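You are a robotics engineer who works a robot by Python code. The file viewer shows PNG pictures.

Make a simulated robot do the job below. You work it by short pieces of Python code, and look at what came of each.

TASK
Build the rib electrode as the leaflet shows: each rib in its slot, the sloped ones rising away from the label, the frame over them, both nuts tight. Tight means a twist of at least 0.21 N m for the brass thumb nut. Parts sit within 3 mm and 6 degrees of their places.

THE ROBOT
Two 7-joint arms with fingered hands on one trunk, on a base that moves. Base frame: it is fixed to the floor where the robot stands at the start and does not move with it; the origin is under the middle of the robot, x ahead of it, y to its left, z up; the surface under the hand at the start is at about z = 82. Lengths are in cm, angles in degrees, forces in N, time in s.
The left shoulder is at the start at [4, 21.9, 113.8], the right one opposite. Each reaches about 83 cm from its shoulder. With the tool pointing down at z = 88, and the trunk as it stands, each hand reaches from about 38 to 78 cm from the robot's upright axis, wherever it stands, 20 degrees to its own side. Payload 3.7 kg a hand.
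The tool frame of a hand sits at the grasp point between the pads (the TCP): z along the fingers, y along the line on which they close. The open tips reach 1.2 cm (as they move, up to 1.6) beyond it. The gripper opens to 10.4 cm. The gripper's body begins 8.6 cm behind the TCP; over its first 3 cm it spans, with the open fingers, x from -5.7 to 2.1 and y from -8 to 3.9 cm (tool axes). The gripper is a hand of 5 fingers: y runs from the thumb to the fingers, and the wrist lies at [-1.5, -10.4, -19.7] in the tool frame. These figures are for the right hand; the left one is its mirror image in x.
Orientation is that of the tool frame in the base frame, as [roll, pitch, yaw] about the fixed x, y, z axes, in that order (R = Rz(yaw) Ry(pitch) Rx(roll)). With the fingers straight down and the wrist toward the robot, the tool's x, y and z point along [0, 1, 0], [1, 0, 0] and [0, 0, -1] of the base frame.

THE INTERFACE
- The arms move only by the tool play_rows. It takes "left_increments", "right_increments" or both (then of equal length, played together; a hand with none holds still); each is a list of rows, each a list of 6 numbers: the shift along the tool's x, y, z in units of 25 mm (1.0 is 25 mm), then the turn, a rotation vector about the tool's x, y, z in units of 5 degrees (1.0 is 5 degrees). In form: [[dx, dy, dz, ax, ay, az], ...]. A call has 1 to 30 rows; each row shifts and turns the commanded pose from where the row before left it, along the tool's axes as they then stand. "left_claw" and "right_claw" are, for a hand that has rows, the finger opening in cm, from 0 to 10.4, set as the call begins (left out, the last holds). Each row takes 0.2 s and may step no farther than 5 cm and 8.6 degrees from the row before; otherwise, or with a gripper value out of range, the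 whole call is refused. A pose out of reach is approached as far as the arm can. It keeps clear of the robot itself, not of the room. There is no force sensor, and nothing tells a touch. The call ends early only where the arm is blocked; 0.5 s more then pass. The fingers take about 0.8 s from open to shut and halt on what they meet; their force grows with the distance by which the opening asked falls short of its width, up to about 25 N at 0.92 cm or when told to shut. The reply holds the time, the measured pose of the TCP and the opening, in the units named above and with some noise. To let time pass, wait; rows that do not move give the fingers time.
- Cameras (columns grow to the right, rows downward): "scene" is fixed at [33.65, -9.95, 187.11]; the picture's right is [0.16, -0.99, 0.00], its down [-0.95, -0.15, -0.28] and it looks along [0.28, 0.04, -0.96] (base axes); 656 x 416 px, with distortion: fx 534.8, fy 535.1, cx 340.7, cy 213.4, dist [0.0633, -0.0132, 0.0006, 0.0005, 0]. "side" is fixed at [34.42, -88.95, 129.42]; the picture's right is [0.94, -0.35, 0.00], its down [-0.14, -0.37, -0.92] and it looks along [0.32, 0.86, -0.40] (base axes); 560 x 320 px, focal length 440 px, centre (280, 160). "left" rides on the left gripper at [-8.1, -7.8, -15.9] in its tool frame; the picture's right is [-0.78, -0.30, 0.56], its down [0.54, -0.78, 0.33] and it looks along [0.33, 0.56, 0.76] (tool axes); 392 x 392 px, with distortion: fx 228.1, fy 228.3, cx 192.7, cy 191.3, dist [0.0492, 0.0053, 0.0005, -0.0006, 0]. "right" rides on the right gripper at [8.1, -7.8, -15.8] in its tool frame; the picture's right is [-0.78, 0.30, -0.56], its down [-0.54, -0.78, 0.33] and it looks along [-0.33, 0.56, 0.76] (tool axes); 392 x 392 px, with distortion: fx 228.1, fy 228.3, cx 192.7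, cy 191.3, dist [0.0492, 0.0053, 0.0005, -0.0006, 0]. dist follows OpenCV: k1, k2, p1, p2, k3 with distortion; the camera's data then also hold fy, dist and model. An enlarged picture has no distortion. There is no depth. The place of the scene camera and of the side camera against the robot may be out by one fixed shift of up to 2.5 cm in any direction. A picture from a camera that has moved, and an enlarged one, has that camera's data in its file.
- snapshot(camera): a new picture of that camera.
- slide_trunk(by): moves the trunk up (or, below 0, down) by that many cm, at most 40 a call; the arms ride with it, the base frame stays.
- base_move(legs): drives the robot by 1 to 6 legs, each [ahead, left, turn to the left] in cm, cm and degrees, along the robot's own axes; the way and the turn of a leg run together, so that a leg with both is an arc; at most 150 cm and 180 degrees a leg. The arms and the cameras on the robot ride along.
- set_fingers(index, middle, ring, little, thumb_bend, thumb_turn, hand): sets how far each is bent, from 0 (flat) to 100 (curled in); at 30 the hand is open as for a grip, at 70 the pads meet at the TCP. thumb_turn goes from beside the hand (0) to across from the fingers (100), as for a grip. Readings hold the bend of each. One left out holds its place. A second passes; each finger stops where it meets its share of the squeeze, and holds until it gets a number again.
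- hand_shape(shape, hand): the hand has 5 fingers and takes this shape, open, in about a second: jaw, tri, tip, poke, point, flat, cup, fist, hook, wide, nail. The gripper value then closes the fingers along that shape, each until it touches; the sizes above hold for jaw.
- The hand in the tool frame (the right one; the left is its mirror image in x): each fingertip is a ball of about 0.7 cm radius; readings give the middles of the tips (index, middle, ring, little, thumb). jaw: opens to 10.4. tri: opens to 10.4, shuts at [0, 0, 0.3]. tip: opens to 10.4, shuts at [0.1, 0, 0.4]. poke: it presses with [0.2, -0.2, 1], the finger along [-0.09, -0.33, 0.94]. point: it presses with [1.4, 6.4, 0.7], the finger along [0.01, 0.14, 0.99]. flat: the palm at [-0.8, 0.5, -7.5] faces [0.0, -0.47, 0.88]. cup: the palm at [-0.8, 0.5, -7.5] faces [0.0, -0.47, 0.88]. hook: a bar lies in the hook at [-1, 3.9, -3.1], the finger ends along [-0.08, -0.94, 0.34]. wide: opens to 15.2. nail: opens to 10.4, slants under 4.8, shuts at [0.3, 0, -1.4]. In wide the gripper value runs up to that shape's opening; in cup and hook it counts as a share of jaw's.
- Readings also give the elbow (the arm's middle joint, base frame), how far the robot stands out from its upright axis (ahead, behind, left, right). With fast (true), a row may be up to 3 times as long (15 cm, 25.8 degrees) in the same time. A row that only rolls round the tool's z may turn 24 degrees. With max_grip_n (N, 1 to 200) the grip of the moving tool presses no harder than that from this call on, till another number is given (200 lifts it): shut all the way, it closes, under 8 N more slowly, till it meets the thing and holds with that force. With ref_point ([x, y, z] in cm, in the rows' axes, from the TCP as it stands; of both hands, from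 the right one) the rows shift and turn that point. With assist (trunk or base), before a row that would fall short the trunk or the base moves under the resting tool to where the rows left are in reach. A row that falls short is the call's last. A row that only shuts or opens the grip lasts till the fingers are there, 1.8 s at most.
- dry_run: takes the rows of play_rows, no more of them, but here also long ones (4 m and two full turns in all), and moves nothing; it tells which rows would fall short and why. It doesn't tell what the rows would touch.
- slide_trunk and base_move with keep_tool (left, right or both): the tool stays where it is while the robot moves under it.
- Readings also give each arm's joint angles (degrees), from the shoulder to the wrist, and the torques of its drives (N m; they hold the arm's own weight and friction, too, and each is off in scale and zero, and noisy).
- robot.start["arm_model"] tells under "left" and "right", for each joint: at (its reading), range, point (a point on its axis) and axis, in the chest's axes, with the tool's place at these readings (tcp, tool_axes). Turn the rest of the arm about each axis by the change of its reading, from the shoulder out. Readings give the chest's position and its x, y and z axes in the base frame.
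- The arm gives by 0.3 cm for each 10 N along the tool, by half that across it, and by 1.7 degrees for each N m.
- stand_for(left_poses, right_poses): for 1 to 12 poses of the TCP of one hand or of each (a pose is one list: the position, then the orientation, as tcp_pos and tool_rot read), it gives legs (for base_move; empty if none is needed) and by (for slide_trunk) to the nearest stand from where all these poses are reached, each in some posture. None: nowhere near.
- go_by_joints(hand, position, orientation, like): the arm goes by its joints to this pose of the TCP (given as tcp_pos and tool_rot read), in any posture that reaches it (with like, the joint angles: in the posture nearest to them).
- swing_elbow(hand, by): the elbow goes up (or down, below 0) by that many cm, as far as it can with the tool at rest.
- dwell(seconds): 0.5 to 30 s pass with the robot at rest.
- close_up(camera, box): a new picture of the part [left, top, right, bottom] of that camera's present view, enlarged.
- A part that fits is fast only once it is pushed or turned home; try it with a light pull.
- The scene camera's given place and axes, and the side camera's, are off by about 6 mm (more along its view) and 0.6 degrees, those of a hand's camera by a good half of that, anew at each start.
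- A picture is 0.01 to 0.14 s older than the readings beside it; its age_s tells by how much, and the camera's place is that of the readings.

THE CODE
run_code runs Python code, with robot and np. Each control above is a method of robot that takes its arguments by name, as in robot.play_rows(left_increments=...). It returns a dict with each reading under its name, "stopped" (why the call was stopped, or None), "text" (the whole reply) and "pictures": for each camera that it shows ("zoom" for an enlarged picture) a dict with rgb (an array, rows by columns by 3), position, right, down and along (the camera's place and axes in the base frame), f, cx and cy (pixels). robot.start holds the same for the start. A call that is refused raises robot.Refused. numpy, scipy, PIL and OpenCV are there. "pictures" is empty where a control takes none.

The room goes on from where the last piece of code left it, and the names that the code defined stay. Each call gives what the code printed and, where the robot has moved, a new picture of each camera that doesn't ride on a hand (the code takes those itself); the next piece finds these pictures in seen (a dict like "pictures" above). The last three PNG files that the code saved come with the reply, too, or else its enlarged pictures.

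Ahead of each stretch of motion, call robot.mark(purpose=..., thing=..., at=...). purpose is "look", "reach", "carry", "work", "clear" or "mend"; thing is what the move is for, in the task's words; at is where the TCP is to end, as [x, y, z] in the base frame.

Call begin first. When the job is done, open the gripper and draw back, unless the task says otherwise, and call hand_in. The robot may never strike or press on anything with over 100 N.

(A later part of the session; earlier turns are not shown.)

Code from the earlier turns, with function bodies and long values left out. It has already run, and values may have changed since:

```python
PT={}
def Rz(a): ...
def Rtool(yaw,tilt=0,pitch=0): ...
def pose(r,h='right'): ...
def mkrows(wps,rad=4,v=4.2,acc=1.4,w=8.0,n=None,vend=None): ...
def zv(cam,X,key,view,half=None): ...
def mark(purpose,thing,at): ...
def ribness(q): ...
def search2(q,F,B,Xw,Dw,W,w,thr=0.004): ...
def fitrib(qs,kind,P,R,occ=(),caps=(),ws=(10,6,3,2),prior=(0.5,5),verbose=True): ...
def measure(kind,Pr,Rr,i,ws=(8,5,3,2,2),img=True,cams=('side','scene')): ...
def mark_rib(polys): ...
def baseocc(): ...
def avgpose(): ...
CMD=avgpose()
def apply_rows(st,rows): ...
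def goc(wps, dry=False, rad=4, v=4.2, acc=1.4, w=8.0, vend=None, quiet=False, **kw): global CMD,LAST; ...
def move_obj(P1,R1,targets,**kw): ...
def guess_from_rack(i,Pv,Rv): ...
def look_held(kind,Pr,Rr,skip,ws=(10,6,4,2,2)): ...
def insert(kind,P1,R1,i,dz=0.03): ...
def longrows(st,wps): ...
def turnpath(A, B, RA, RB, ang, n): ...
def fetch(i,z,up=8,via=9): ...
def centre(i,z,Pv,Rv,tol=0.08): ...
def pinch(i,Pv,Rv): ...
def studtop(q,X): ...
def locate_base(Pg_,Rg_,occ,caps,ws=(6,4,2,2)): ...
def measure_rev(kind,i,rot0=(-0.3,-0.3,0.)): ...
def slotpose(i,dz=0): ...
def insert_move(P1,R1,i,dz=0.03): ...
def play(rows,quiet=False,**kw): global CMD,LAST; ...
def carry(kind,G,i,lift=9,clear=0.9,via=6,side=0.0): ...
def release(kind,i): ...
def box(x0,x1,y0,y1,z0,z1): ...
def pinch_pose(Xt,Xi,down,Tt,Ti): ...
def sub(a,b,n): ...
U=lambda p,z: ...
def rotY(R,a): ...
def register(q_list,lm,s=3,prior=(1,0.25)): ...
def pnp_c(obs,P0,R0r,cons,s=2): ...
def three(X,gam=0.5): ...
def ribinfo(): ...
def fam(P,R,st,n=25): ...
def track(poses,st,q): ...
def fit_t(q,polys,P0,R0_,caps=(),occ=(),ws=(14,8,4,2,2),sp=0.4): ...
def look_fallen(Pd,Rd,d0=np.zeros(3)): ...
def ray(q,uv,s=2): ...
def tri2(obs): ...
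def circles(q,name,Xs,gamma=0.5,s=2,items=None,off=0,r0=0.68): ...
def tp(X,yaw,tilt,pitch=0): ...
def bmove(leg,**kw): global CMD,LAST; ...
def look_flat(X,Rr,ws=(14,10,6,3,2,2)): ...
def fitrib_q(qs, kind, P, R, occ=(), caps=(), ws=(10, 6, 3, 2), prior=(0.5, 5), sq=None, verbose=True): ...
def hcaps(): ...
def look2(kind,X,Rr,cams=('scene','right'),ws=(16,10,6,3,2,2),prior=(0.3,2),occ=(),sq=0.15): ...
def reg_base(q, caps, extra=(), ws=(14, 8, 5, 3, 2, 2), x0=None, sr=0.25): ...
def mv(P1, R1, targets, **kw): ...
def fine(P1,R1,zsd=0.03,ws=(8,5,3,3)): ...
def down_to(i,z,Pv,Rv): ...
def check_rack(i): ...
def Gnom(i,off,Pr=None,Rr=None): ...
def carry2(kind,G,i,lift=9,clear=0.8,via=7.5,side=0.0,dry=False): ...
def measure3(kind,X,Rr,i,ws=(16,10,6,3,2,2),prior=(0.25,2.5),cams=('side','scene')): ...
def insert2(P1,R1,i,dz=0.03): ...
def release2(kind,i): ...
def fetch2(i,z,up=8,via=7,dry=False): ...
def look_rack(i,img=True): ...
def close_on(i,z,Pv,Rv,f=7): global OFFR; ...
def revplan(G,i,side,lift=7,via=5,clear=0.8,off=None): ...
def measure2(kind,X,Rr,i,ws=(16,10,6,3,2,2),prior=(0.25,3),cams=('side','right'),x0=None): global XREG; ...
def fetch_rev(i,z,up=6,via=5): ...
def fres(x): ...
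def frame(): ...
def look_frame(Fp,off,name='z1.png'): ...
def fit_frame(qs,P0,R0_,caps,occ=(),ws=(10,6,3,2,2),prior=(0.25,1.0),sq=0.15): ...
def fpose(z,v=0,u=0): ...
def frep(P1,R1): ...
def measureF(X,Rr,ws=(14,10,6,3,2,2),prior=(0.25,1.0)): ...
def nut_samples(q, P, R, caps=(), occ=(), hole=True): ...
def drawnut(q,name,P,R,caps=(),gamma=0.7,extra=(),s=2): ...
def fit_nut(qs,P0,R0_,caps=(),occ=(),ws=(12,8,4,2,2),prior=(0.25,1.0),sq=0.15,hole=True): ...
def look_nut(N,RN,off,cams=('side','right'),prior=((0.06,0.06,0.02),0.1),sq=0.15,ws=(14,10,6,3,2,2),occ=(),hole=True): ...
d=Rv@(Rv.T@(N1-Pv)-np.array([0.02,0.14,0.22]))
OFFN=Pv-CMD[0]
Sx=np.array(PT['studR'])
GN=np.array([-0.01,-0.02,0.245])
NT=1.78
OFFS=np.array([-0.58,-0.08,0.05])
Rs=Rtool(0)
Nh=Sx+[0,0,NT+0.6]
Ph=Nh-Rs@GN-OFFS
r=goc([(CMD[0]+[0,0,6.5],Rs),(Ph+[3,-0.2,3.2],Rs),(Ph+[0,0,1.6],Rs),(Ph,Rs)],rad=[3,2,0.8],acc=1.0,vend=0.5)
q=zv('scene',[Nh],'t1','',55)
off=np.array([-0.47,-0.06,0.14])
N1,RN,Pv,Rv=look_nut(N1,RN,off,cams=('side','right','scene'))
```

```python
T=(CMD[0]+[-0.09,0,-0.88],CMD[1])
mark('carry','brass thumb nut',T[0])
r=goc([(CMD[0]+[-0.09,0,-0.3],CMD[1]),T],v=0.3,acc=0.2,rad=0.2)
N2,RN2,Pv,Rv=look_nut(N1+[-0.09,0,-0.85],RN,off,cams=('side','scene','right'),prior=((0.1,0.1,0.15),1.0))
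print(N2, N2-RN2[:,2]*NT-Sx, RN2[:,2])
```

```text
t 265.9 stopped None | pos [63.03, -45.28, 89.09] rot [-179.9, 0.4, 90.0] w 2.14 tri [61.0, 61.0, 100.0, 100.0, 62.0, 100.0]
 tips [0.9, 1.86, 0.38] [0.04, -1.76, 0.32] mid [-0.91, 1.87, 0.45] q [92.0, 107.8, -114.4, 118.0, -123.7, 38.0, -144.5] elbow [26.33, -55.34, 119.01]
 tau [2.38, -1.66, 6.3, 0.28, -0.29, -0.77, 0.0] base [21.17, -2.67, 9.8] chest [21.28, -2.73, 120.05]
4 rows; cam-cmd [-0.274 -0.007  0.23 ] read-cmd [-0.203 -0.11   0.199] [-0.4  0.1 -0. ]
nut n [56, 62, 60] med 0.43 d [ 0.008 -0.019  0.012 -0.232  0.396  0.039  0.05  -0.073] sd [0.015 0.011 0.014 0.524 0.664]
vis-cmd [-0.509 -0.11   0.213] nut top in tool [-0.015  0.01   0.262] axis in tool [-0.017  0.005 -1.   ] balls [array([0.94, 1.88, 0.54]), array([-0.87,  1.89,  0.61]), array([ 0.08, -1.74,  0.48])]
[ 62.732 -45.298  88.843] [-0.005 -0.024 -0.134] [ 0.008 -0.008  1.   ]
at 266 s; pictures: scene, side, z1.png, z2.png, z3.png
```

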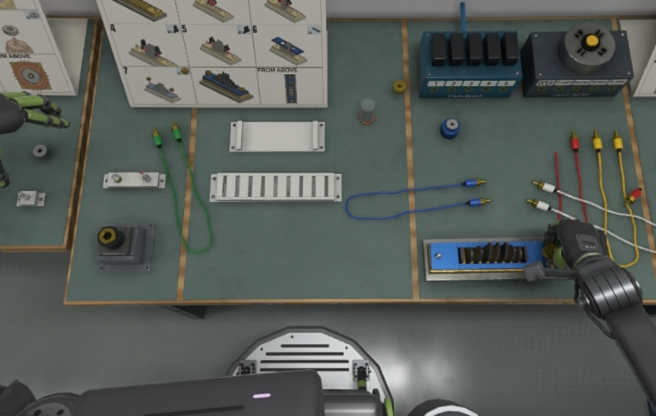

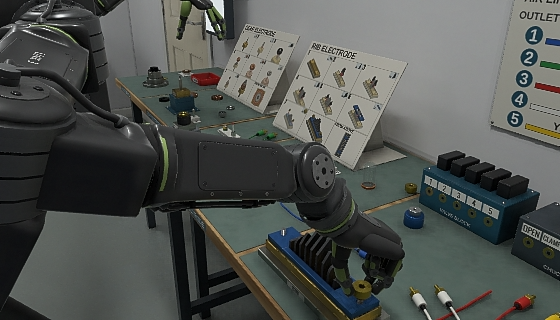

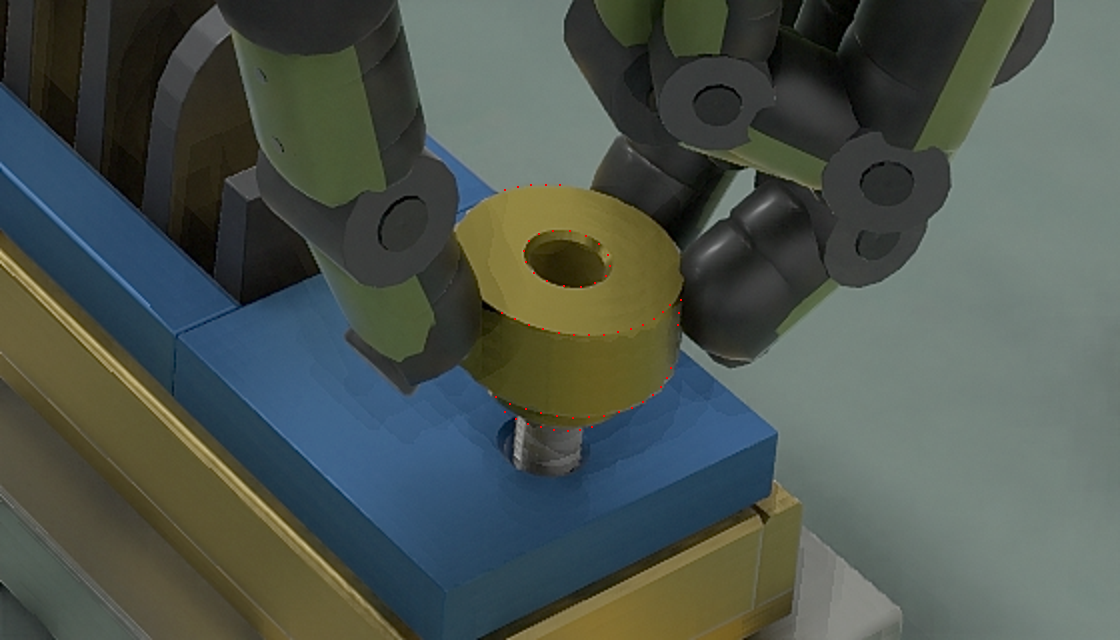

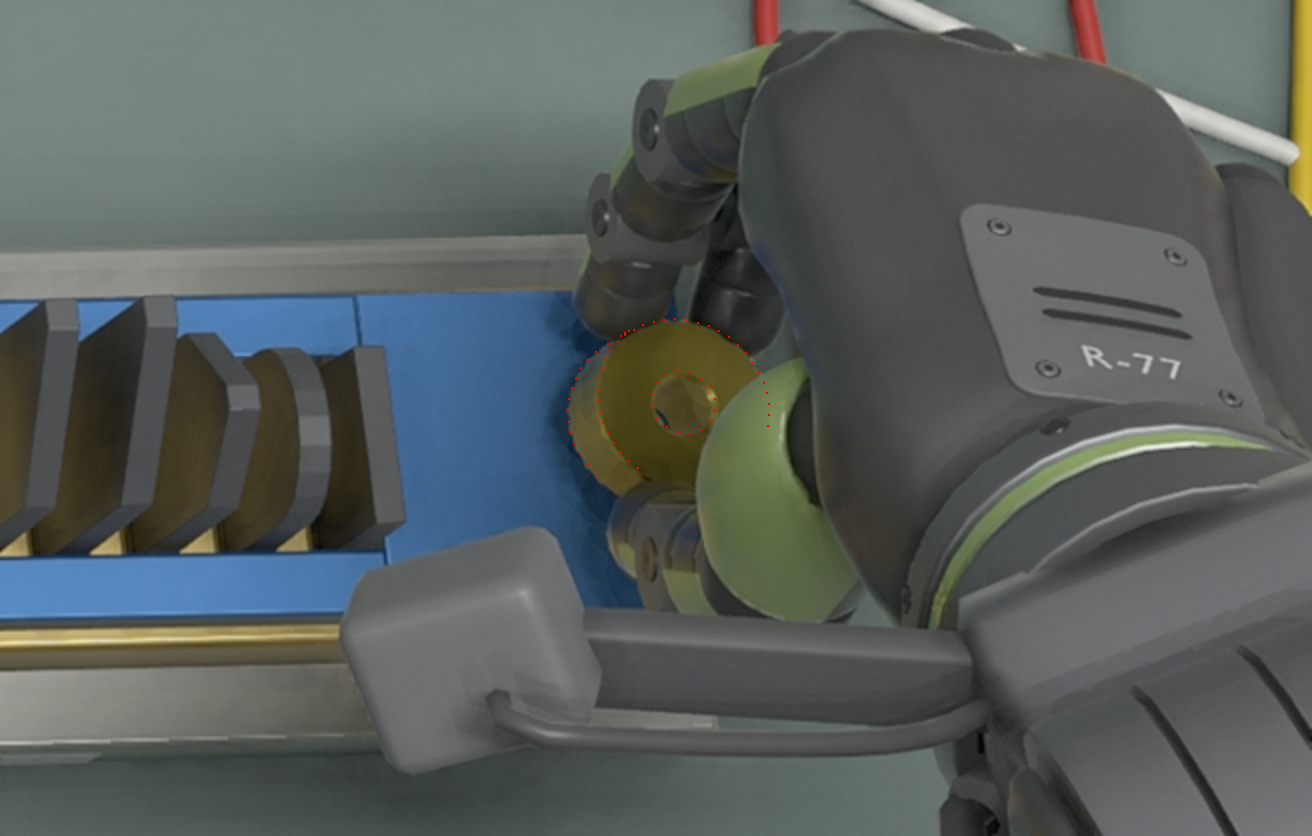

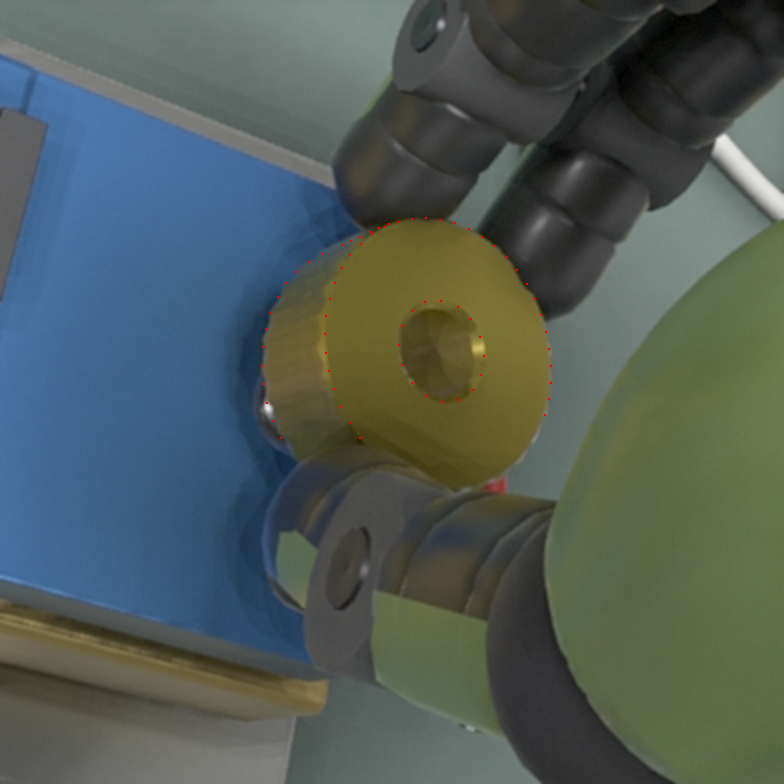

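```python
YAW=0.0; C0=CMD[0].copy(); TOFF=np.array([0.11,0,0])
def scr(y0,y1,z0,z1,n=None):
    n=n or int(abs(y1-y0)//8+1)
    return [(np.r_[(C0+TOFF-Rz(y)@TOFF)[:2],z],Rtool(y)) for y,z in zip(np.linspace(y0,y1,n+1)[1:],np.linspace(z0,z1,n+1)[1:])]
z0=CMD[0][2]
wps=scr(0,-16,z0,z0-0.22)+scr(-16,-100,z0-0.22,z0-0.30)
mark('work','brass thumb nut',wps[-1][0])
rows=longrows(CMD,wps)
r=play(rows); YAW=-100
N3,RN3,Pv,Rv=look_nut(N2+[0,0,-0.1],np.eye(3),np.array([-0.6,-0.15,0.25]),cams=('side','scene','right'),prior=((0.05,0.05,0.15),1.0))
print(N3, N3-RN3[:,2]*NT-Sx, RN3[:,2], 'read-cmd',pose(r)[0]-CMD[0])
```

```text
t 269.1 stopped None | pos [63.18, -45.29, 88.82] rot [179.5, 0.2, -9.9] w 2.14 tri [61.0, 61.0, 100.0, 100.0, 62.0, 100.0]
 tips [0.9, 1.86, 0.38] [0.04, -1.84, 0.31] mid [-0.84, 1.89, 0.43] q [95.0, 77.2, -118.3, 110.9, -118.6, 99.1, -32.8] elbow [42.66, -51.84, 119.65]
 tau [7.57, -2.16, 5.32, -0.23, -0.18, 0.62, -0.05] base [21.17, -2.67, 9.8] chest [21.34, -2.56, 119.91]
nut n [17, 7, 61] med 0.63 d [-0.048  0.018 -0.225  0.287 -0.85  -0.006 -0.002 -0.017] sd [0.032 0.034 0.043 0.799 0.781]
vis-cmd [-0.594 -0.148  0.267] nut top in tool [-0.07   0.079  0.341] axis in tool [-0.016  0.016 -1.   ] balls [array([1.  , 1.81, 0.46]), array([-0.74,  1.84,  0.51]), array([ 0.14, -1.89,  0.39])]
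[ 62.684 -45.28   88.518] [-0.012 -0.01  -0.458] [-0.015 -0.005  1.   ] read-cmd [-0.182 -0.228  0.229]
at 269 s; pictures: scene, side, z1.png, z2.png, z3.png
```

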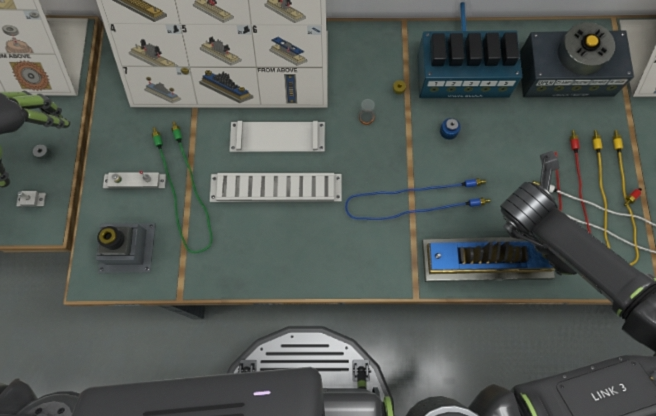

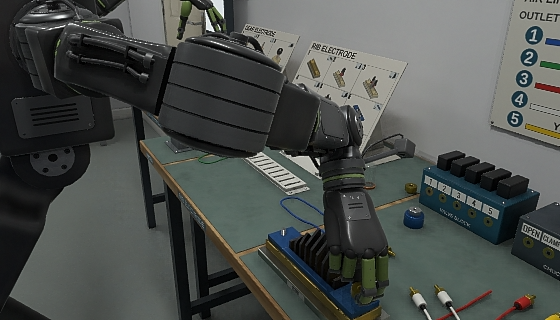

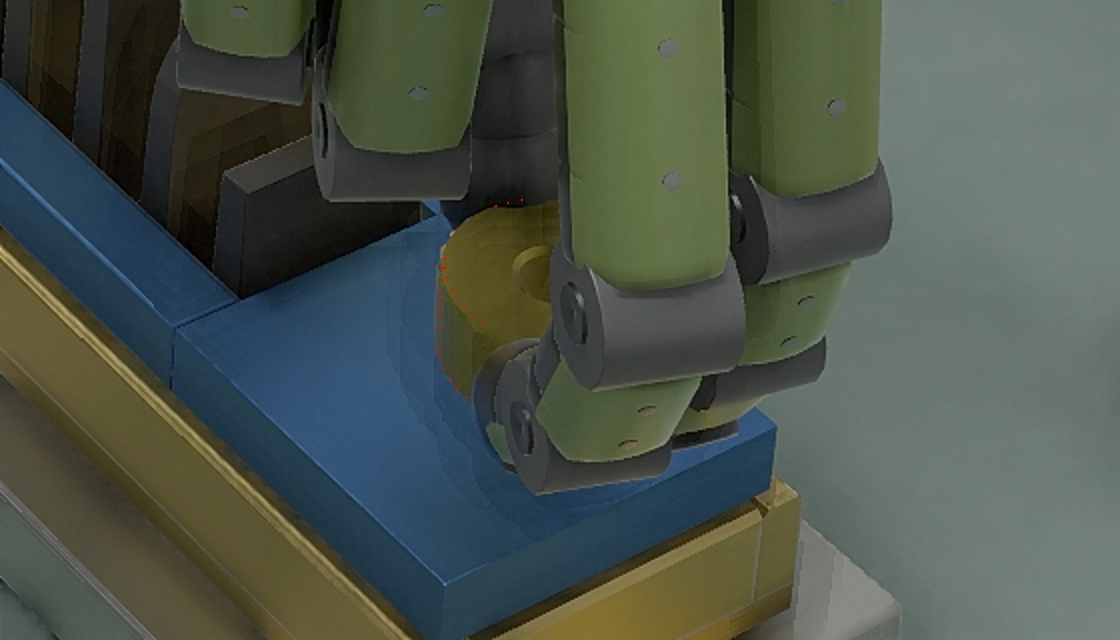

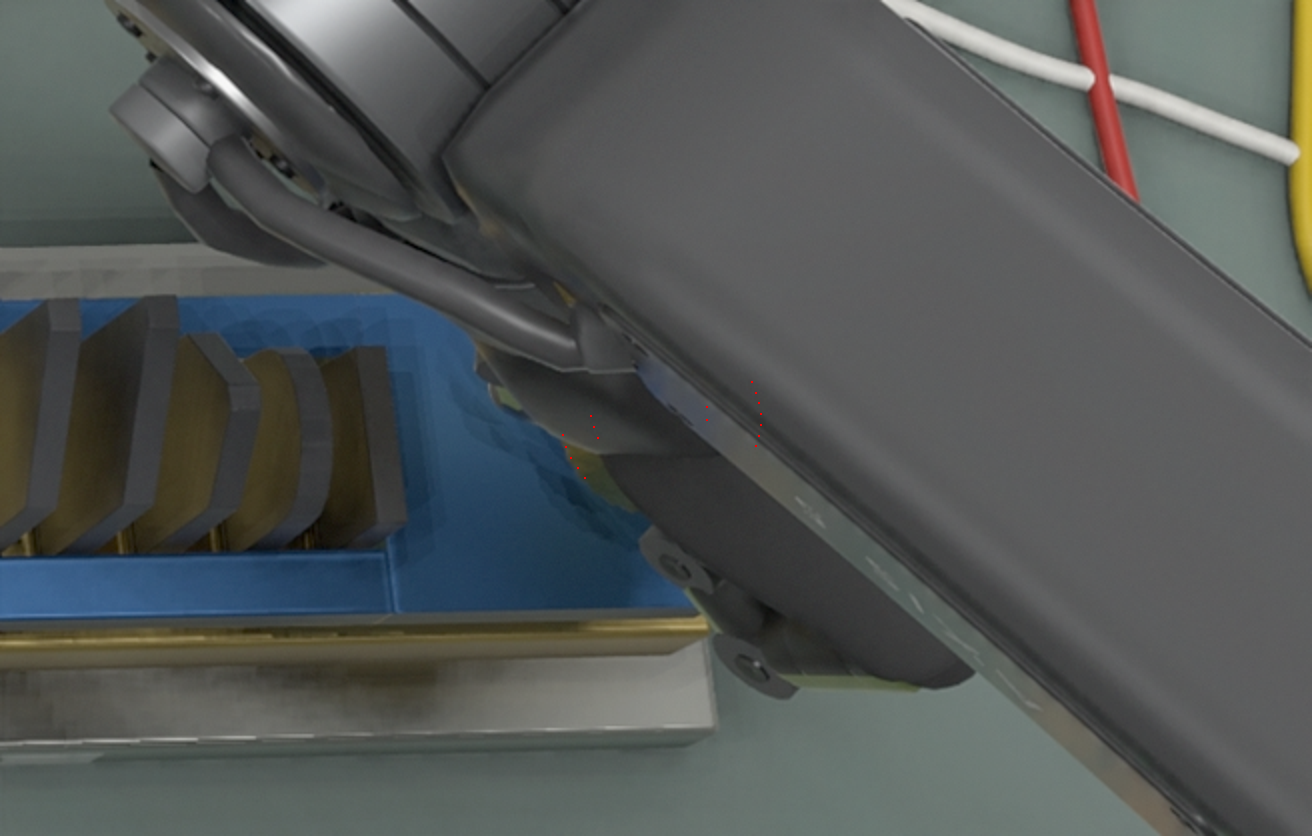

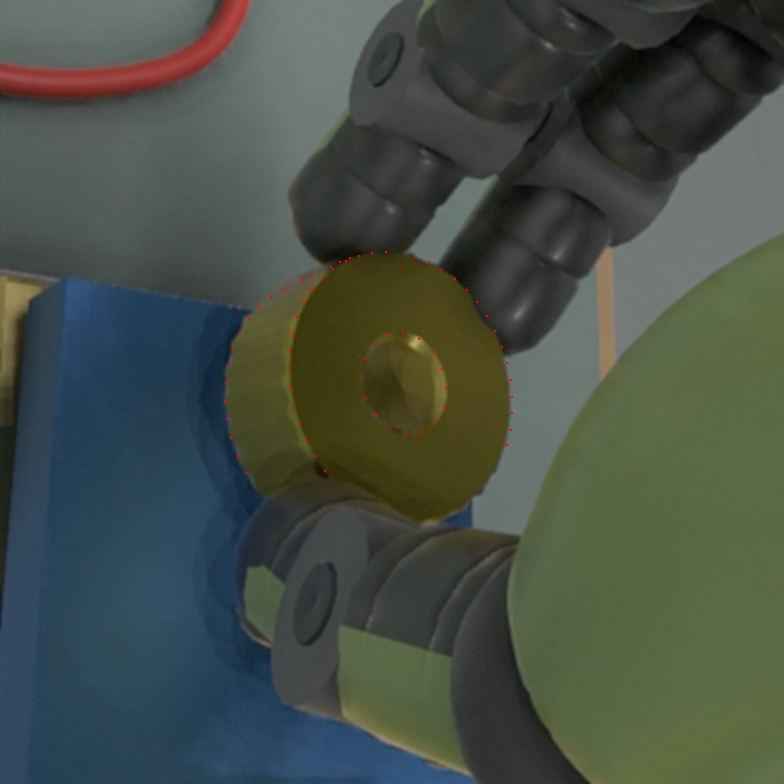

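```python
z0=CMD[0][2]
wps=scr(-100,-190,z0,z0-0.28)
rows=longrows(CMD,wps)
r=play(rows); YAW=-190
N4,RN4,Pv,Rv=look_nut(N3+[0.03,0,-0.2],np.eye(3),np.array([-0.72,-0.1,0.25]),cams=('side','right'),prior=((0.05,0.05,0.2),1.0))
print(N4, N4-RN4[:,2]*NT-Sx, RN4[:,2], 'read-cmd',pose(r)[0]-CMD[0])
```

```text
t 271.9 stopped None | pos [63.12, -45.32, 88.63] rot [179.7, -0.7, -100.1] w 2.17 tri [62.0, 62.0, 100.0, 100.0, 62.0, 100.0]
 tips [0.9, 1.86, 0.38] [0.05, -1.89, 0.31] mid [-0.8, 1.86, 0.24] q [86.1, 69.1, -108.4, 73.3, -71.0, 103.2, 22.5] elbow [46.71, -49.76, 118.78]
 tau [9.13, -1.04, 4.88, -0.37, 0.9, 0.61, -0.09] base [21.17, -2.67, 9.8] chest [21.38, -2.74, 120.46]
nut n [79, 61] med 0.38 d [ 0.009 -0.008 -0.026 -0.153 -0.27   0.026 -0.075 -0.057] sd [0.028 0.038 0.039 0.482 0.638]
vis-cmd [-0.746 -0.025  0.307] nut top in tool [ 0.065 -0.032  0.327] axis in tool [ 0.009  0.01  -1.   ] balls [array([0.87, 1.92, 0.47]), array([-0.83,  1.92,  0.33]), array([ 0.02, -1.83,  0.4 ])]
[ 62.723 -45.287  88.292] [ 0.009 -0.032 -0.685] [-0.005  0.003  1.   ] read-cmd [-0.331 -0.13   0.319]
at 272 s; pictures: scene, side, z1.png, z2.png
```

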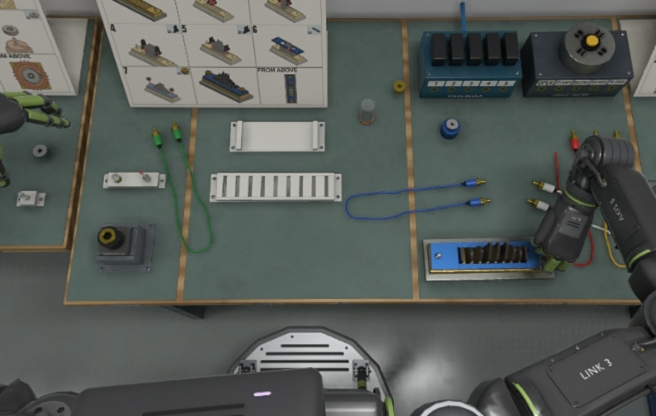

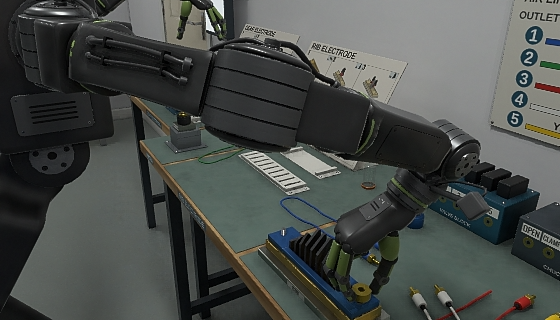

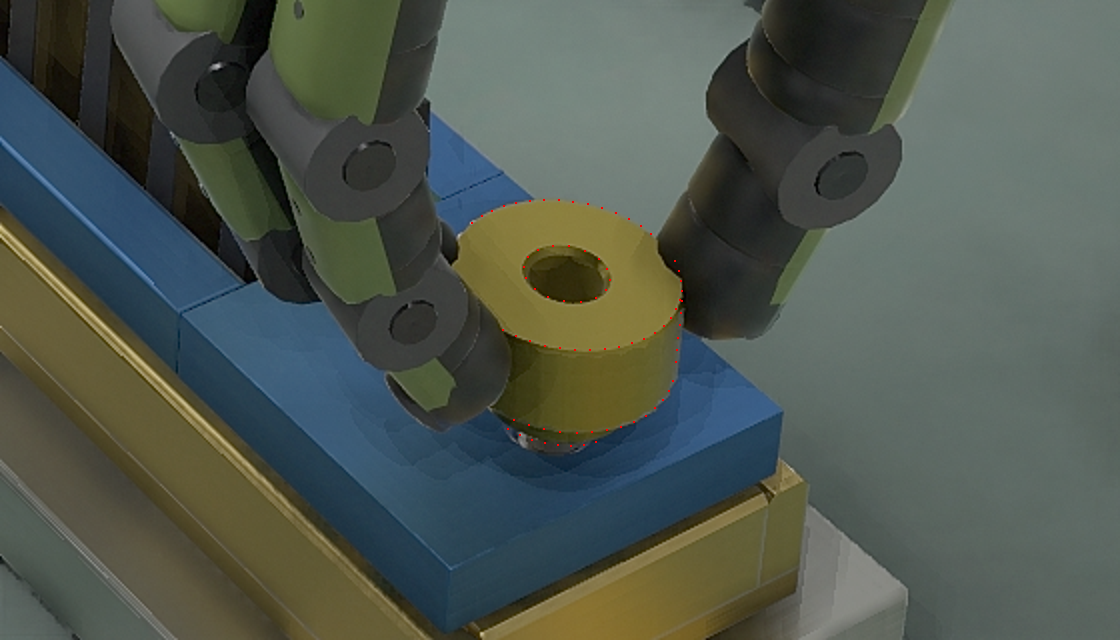

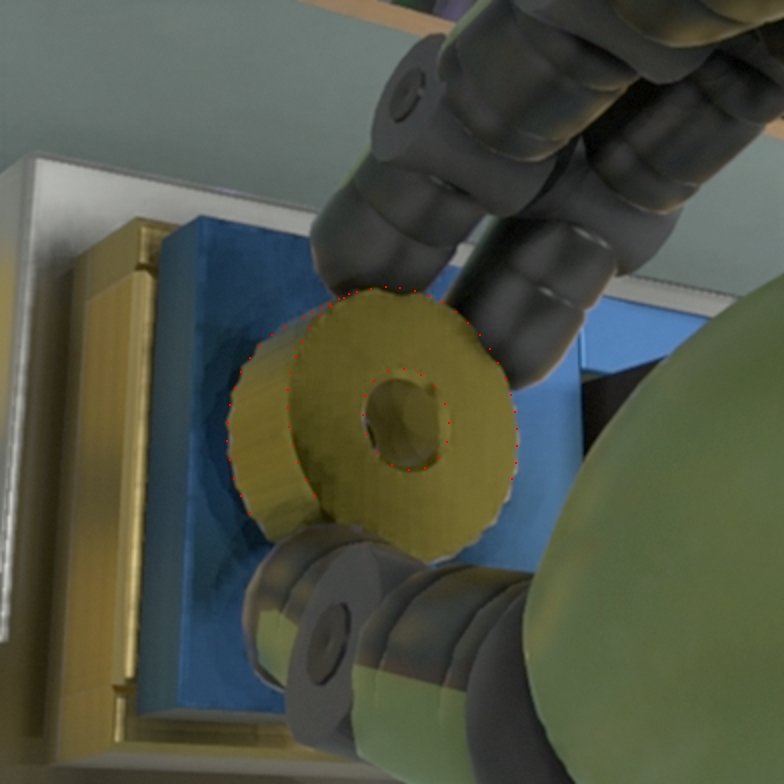

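```python
z0=CMD[0][2]
wps=scr(-190,-228,z0,z0-0.28)
rows=longrows(CMD,wps)
print(robot.dry_run(right_increments=rows)['text'][:200])
r=play(rows); YAW=-228
N5,RN5,Pv,Rv=look_nut(N4+[0.0,0,-0.12],np.eye(3),np.array([-0.72,-0.0,0.35]),cams=('side','right'),prior=((0.04,0.04,0.2),1.0))
print(N5, N5-RN5[:,2]*NT-Sx, RN5[:,2], 'read-cmd',pose(r)[0]-CMD[0])
```

```text
every row is in reach
right fingertips at the last pose, as now bent (base frame): [[61.2, -44.6, 87.8], [62.5, -43.5, 87.8], [65.2, -43.9, 94.6], [66.2, -43.3, 95.1], [64.3, -46.8, 87.9]]
t 273.3 stopped None | pos [63.09, -45.38, 88.33] rot [179.9, -0.5, -138.3] w 2.34 tri [63.0, 63.0, 100.0, 100.0, 61.0, 100.0]
 tips [0.8, 1.69, 0.4] [0.05, -1.89, 0.31] mid [-0.67, 1.69, 0.24] q [82.3, 75.1, -104.4, 69.4, -56.1, 93.8, 47.3] elbow [43.96, -51.7, 118.61]
 tau [7.18, -0.18, 4.52, 0.27, 0.96, -0.04, -0.06] base [21.17, -2.67, 9.8] chest [21.28, -2.69, 120.31]
nut n [72, 66] med 0.36 d [-0.005  0.007  0.101 -0.064  0.084 -0.021 -0.105 -0.106] sd [0.023 0.032 0.033 0.508 0.612]
vis-cmd [-0.699  0.105  0.456] nut top in tool [ 0.086 -0.101  0.216] axis in tool [ 0.005  0.001 -1.   ] balls [array([0.74, 1.82, 0.6 ]), array([-0.73,  1.82,  0.44]), array([-0.01, -1.76,  0.51])]
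[ 62.718 -45.281  88.272] [-0.007 -0.022 -0.704] [0.001 0.001 1.   ] read-cmd [-0.326 -0.128  0.299]
at 273 s; pictures: scene, side, z1.png, z2.png
```

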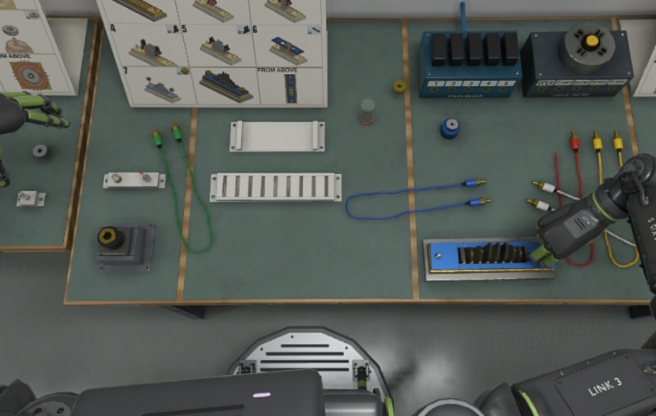

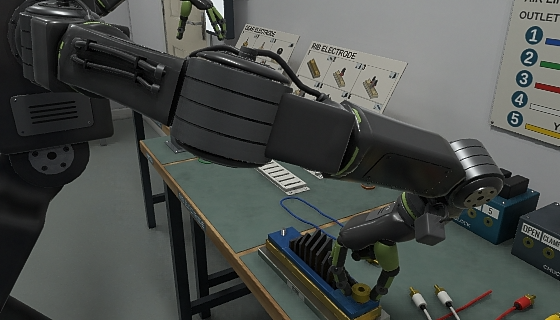

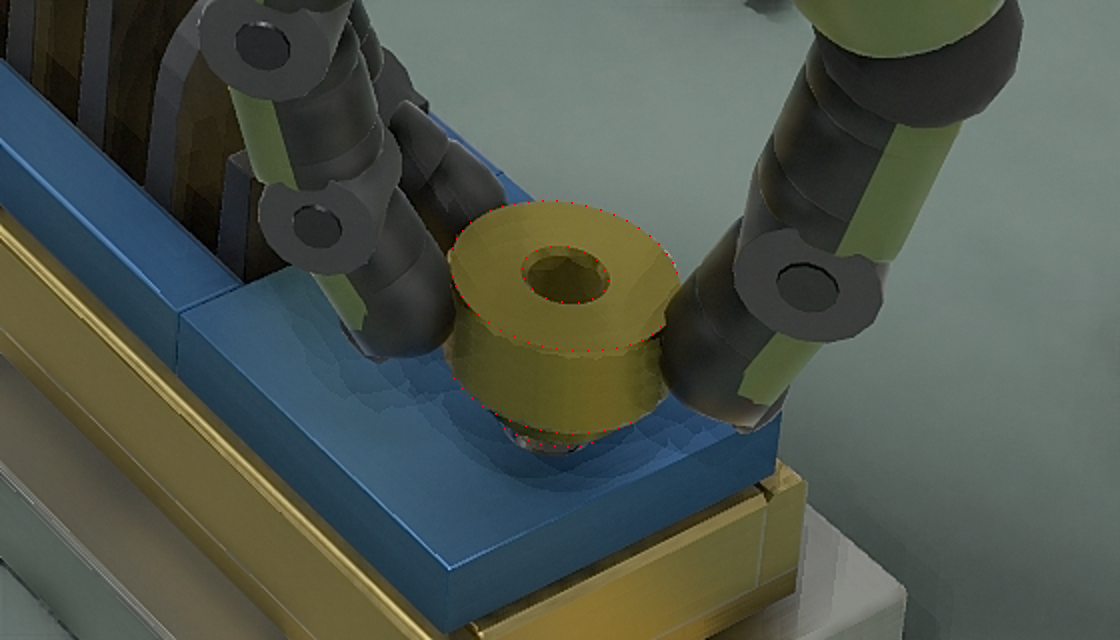

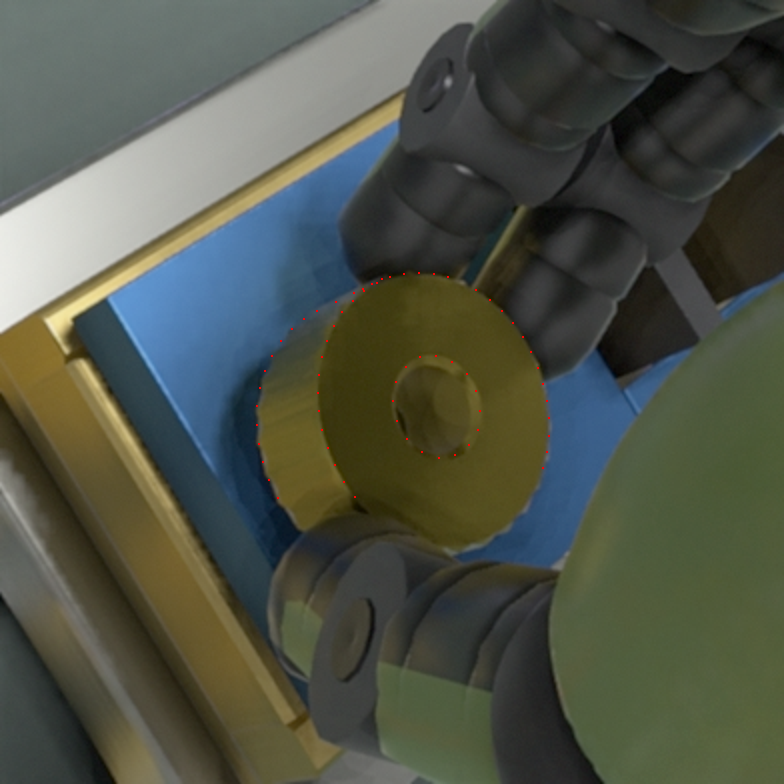

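```python
def rollrows(ang,shift=(0,0,0),wmax=21.0):
    # ang: turn about the tool's z (clockwise from above > 0); shift (base frame) goes into the first and last, short rows
    a=abs(ang); s=np.sign(ang)
    if a>=60:
        k=int(np.ceil((a-46)/wmax)); seq=[8,15]+[(a-46)/k]*k+[15,8]
    else:
        k=int(np.ceil(a/8)); seq=[a/k]*k
    rows=[[0,0,0,0,0,float(s*x/5)] for x in seq]
    rows[0][:3]=[float(x) for x in CMD[1].T@np.array(shift,float)/2.5]
    return rows
Z6=[[0.0]*6]
def back(y1,P,op=3.5):
    global YAW
    r=play(Z6+rollrows(YAW-y1,np.array(P)-CMD[0]),right_claw=op); YAW=y1; return r
def fwd(y1,dz,grip=12,wmax=21.0):
    global YAW
    r=play(Z6+rollrows(YAW-y1,(0,0,dz),wmax),right_claw=0,max_grip_n=grip); YAW=y1; return r
CC=C0+TOFF
P=np.r_[CC[:2],88.33]
mark('work','brass thumb nut',P)
r=back(0,P)
N6,RN6,Pv,Rv=look_nut(N5,np.eye(3),np.array([-0.5,-0.1,0.2]),cams=('side','scene','right'),prior=((0.04,0.04,0.1),1.0))
print(N6, N6-RN6[:,2]*NT-Sx, RN6[:,2], 'read-cmd',pose(r)[0]-CMD[0])
```

```text
t 277.1 stopped None | pos [62.89, -45.31, 88.38] rot [-179.7, 0.6, 90.2] w 3.46 tri [57.0, 57.0, 95.0, 96.0, 57.0, 100.0]
 tips [0.89, 2.44, 0.39] [0.1, -2.51, 0.31] mid [-0.76, 2.37, 0.39] q [85.8, 106.7, -110.7, 117.9, -125.2, 35.9, -141.9] elbow [26.97, -55.3, 119.77]
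 tau [2.64, 0.72, 6.23, 0.08, -0.18, -0.72, -0.02] base [21.17, -2.67, 9.8] chest [21.4, -2.65, 119.76]
nut n [84, 71, 74] med 0.4 d [-0.01  -0.008  0.01   0.17   0.043  0.15  -0.055  0.081] sd [0.011 0.01  0.013 0.459 0.564]
vis-cmd [-0.65  -0.045  0.119] nut top in tool [-0.071  0.016  0.167] axis in tool [-0.016 -0.004 -1.   ] balls [array([0.99, 2.45, 0.64]), array([-0.66,  2.38,  0.64]), array([ 0.2 , -2.5 ,  0.56])]
[ 62.709 -45.289  88.283] [-0.015 -0.023 -0.694] [ 0.001 -0.003  1.   ] read-cmd [-0.453 -0.14   0.05 ]
at 277 s; pictures: scene, side, z1.png, z2.png, z3.png
```

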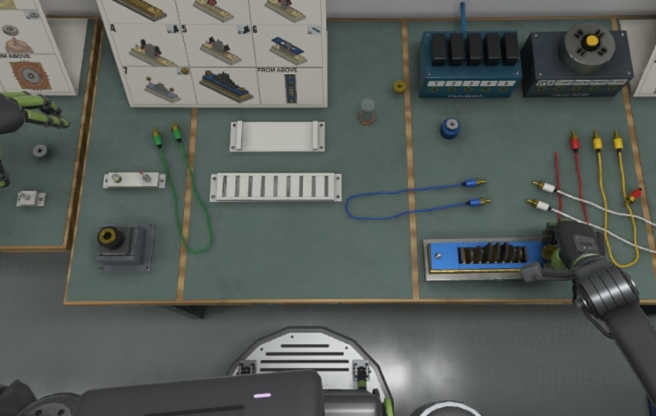

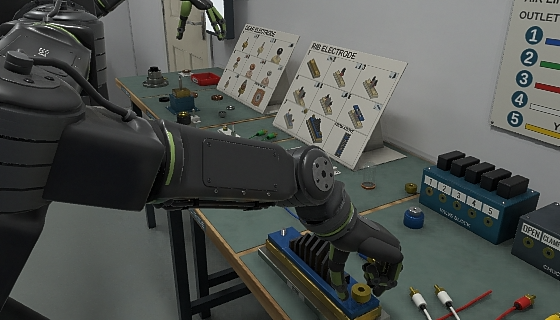

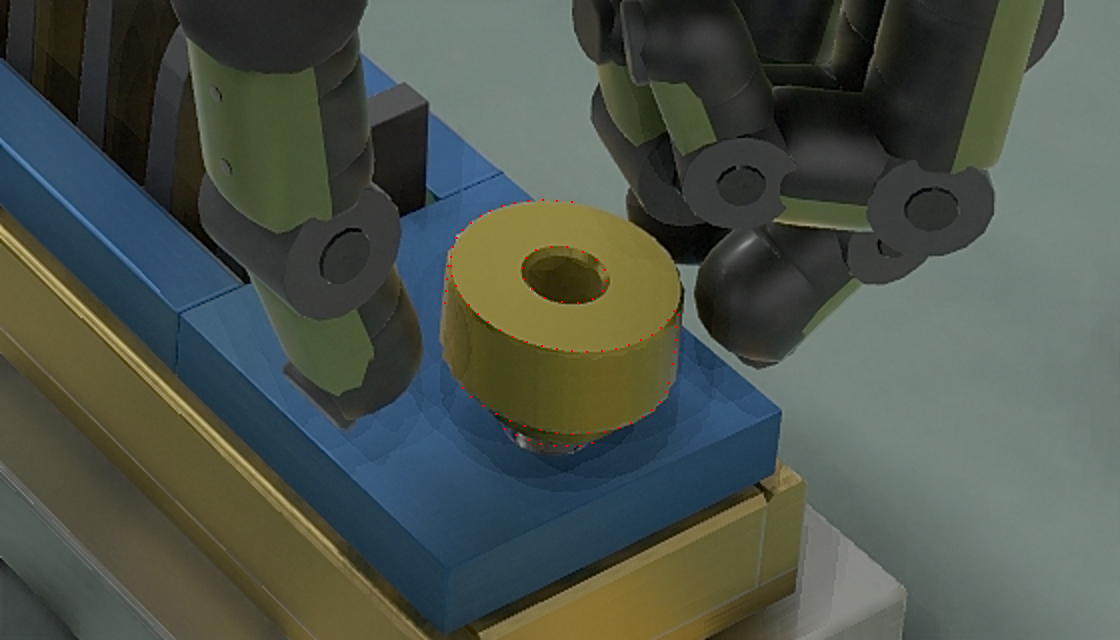

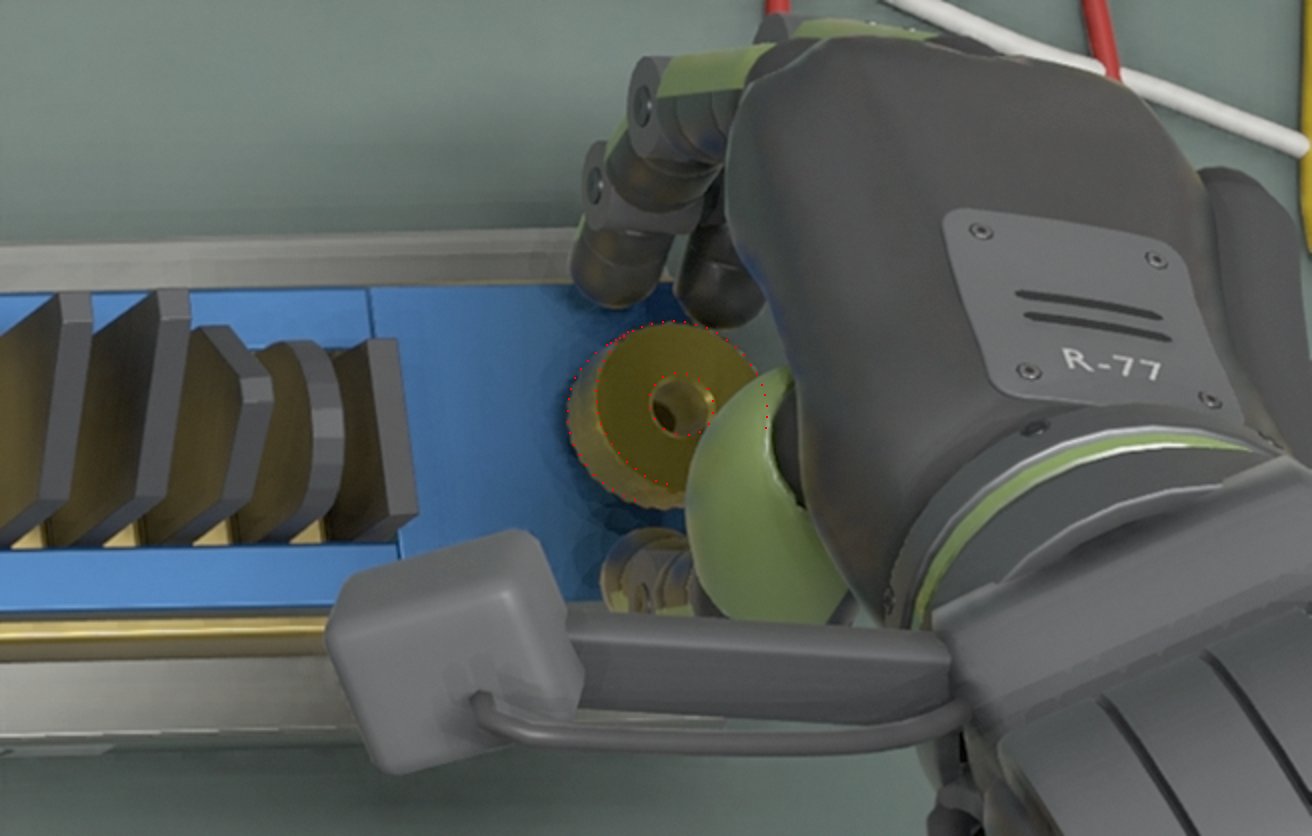

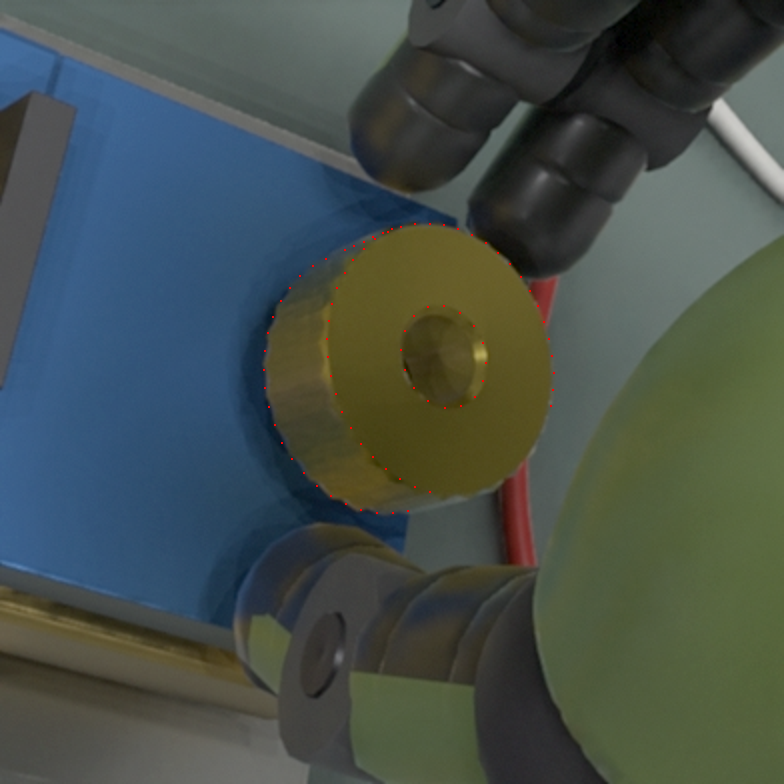

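```python
r=fwd(-228,-0.1)
N7,RN7,Pv,Rv=look_nut(N6+[0,0,-0.08],np.eye(3),np.array([-0.7,0.0,0.25]),cams=('side','right'),prior=((0.02,0.02,0.15),0.5))
print(N7, N7-RN7[:,2]*NT-Sx, RN7[:,2], 'read-cmd',pose(r)[0]-CMD[0])
```

```text
t 280.8 stopped None | pos [62.89, -45.45, 88.31] rot [179.8, -0.8, -138.2] w 2.07 tri [63.0, 63.0, 100.0, 100.0, 62.0, 100.0]
 tips [0.86, 1.62, 0.37] [-0.07, -1.93, 0.29] mid [-0.91, 1.72, 0.26] q [83.4, 74.9, -106.1, 69.2, -55.6, 93.8, 47.1] elbow [43.93, -51.8, 118.46]
 tau [8.25, -1.63, 5.27, 0.24, 1.66, 0.31, -0.07] base [21.16, -2.67, 9.8] chest [21.28, -2.79, 120.46]
nut n [76, 62] med 0.32 d [ 0.001  0.001  0.003 -0.049  0.066  0.032  0.084  0.02 ] sd [0.014 0.017 0.019 0.379 0.412]
vis-cmd [-0.732 -0.084  0.23 ] nut top in tool [-0.055 -0.092  0.253] axis in tool [ 0.013  0.005 -1.   ] balls [array([0.95, 1.74, 0.54]), array([-0.82,  1.84,  0.43]), array([ 0.02, -1.81,  0.46])]
[ 62.71  -45.288  88.206] [-0.015 -0.029 -0.771] [0.001 0.001 1.   ] read-cmd [-0.453 -0.28   0.08 ]
at 281 s; pictures: scene, side, z1.png, z2.png
```

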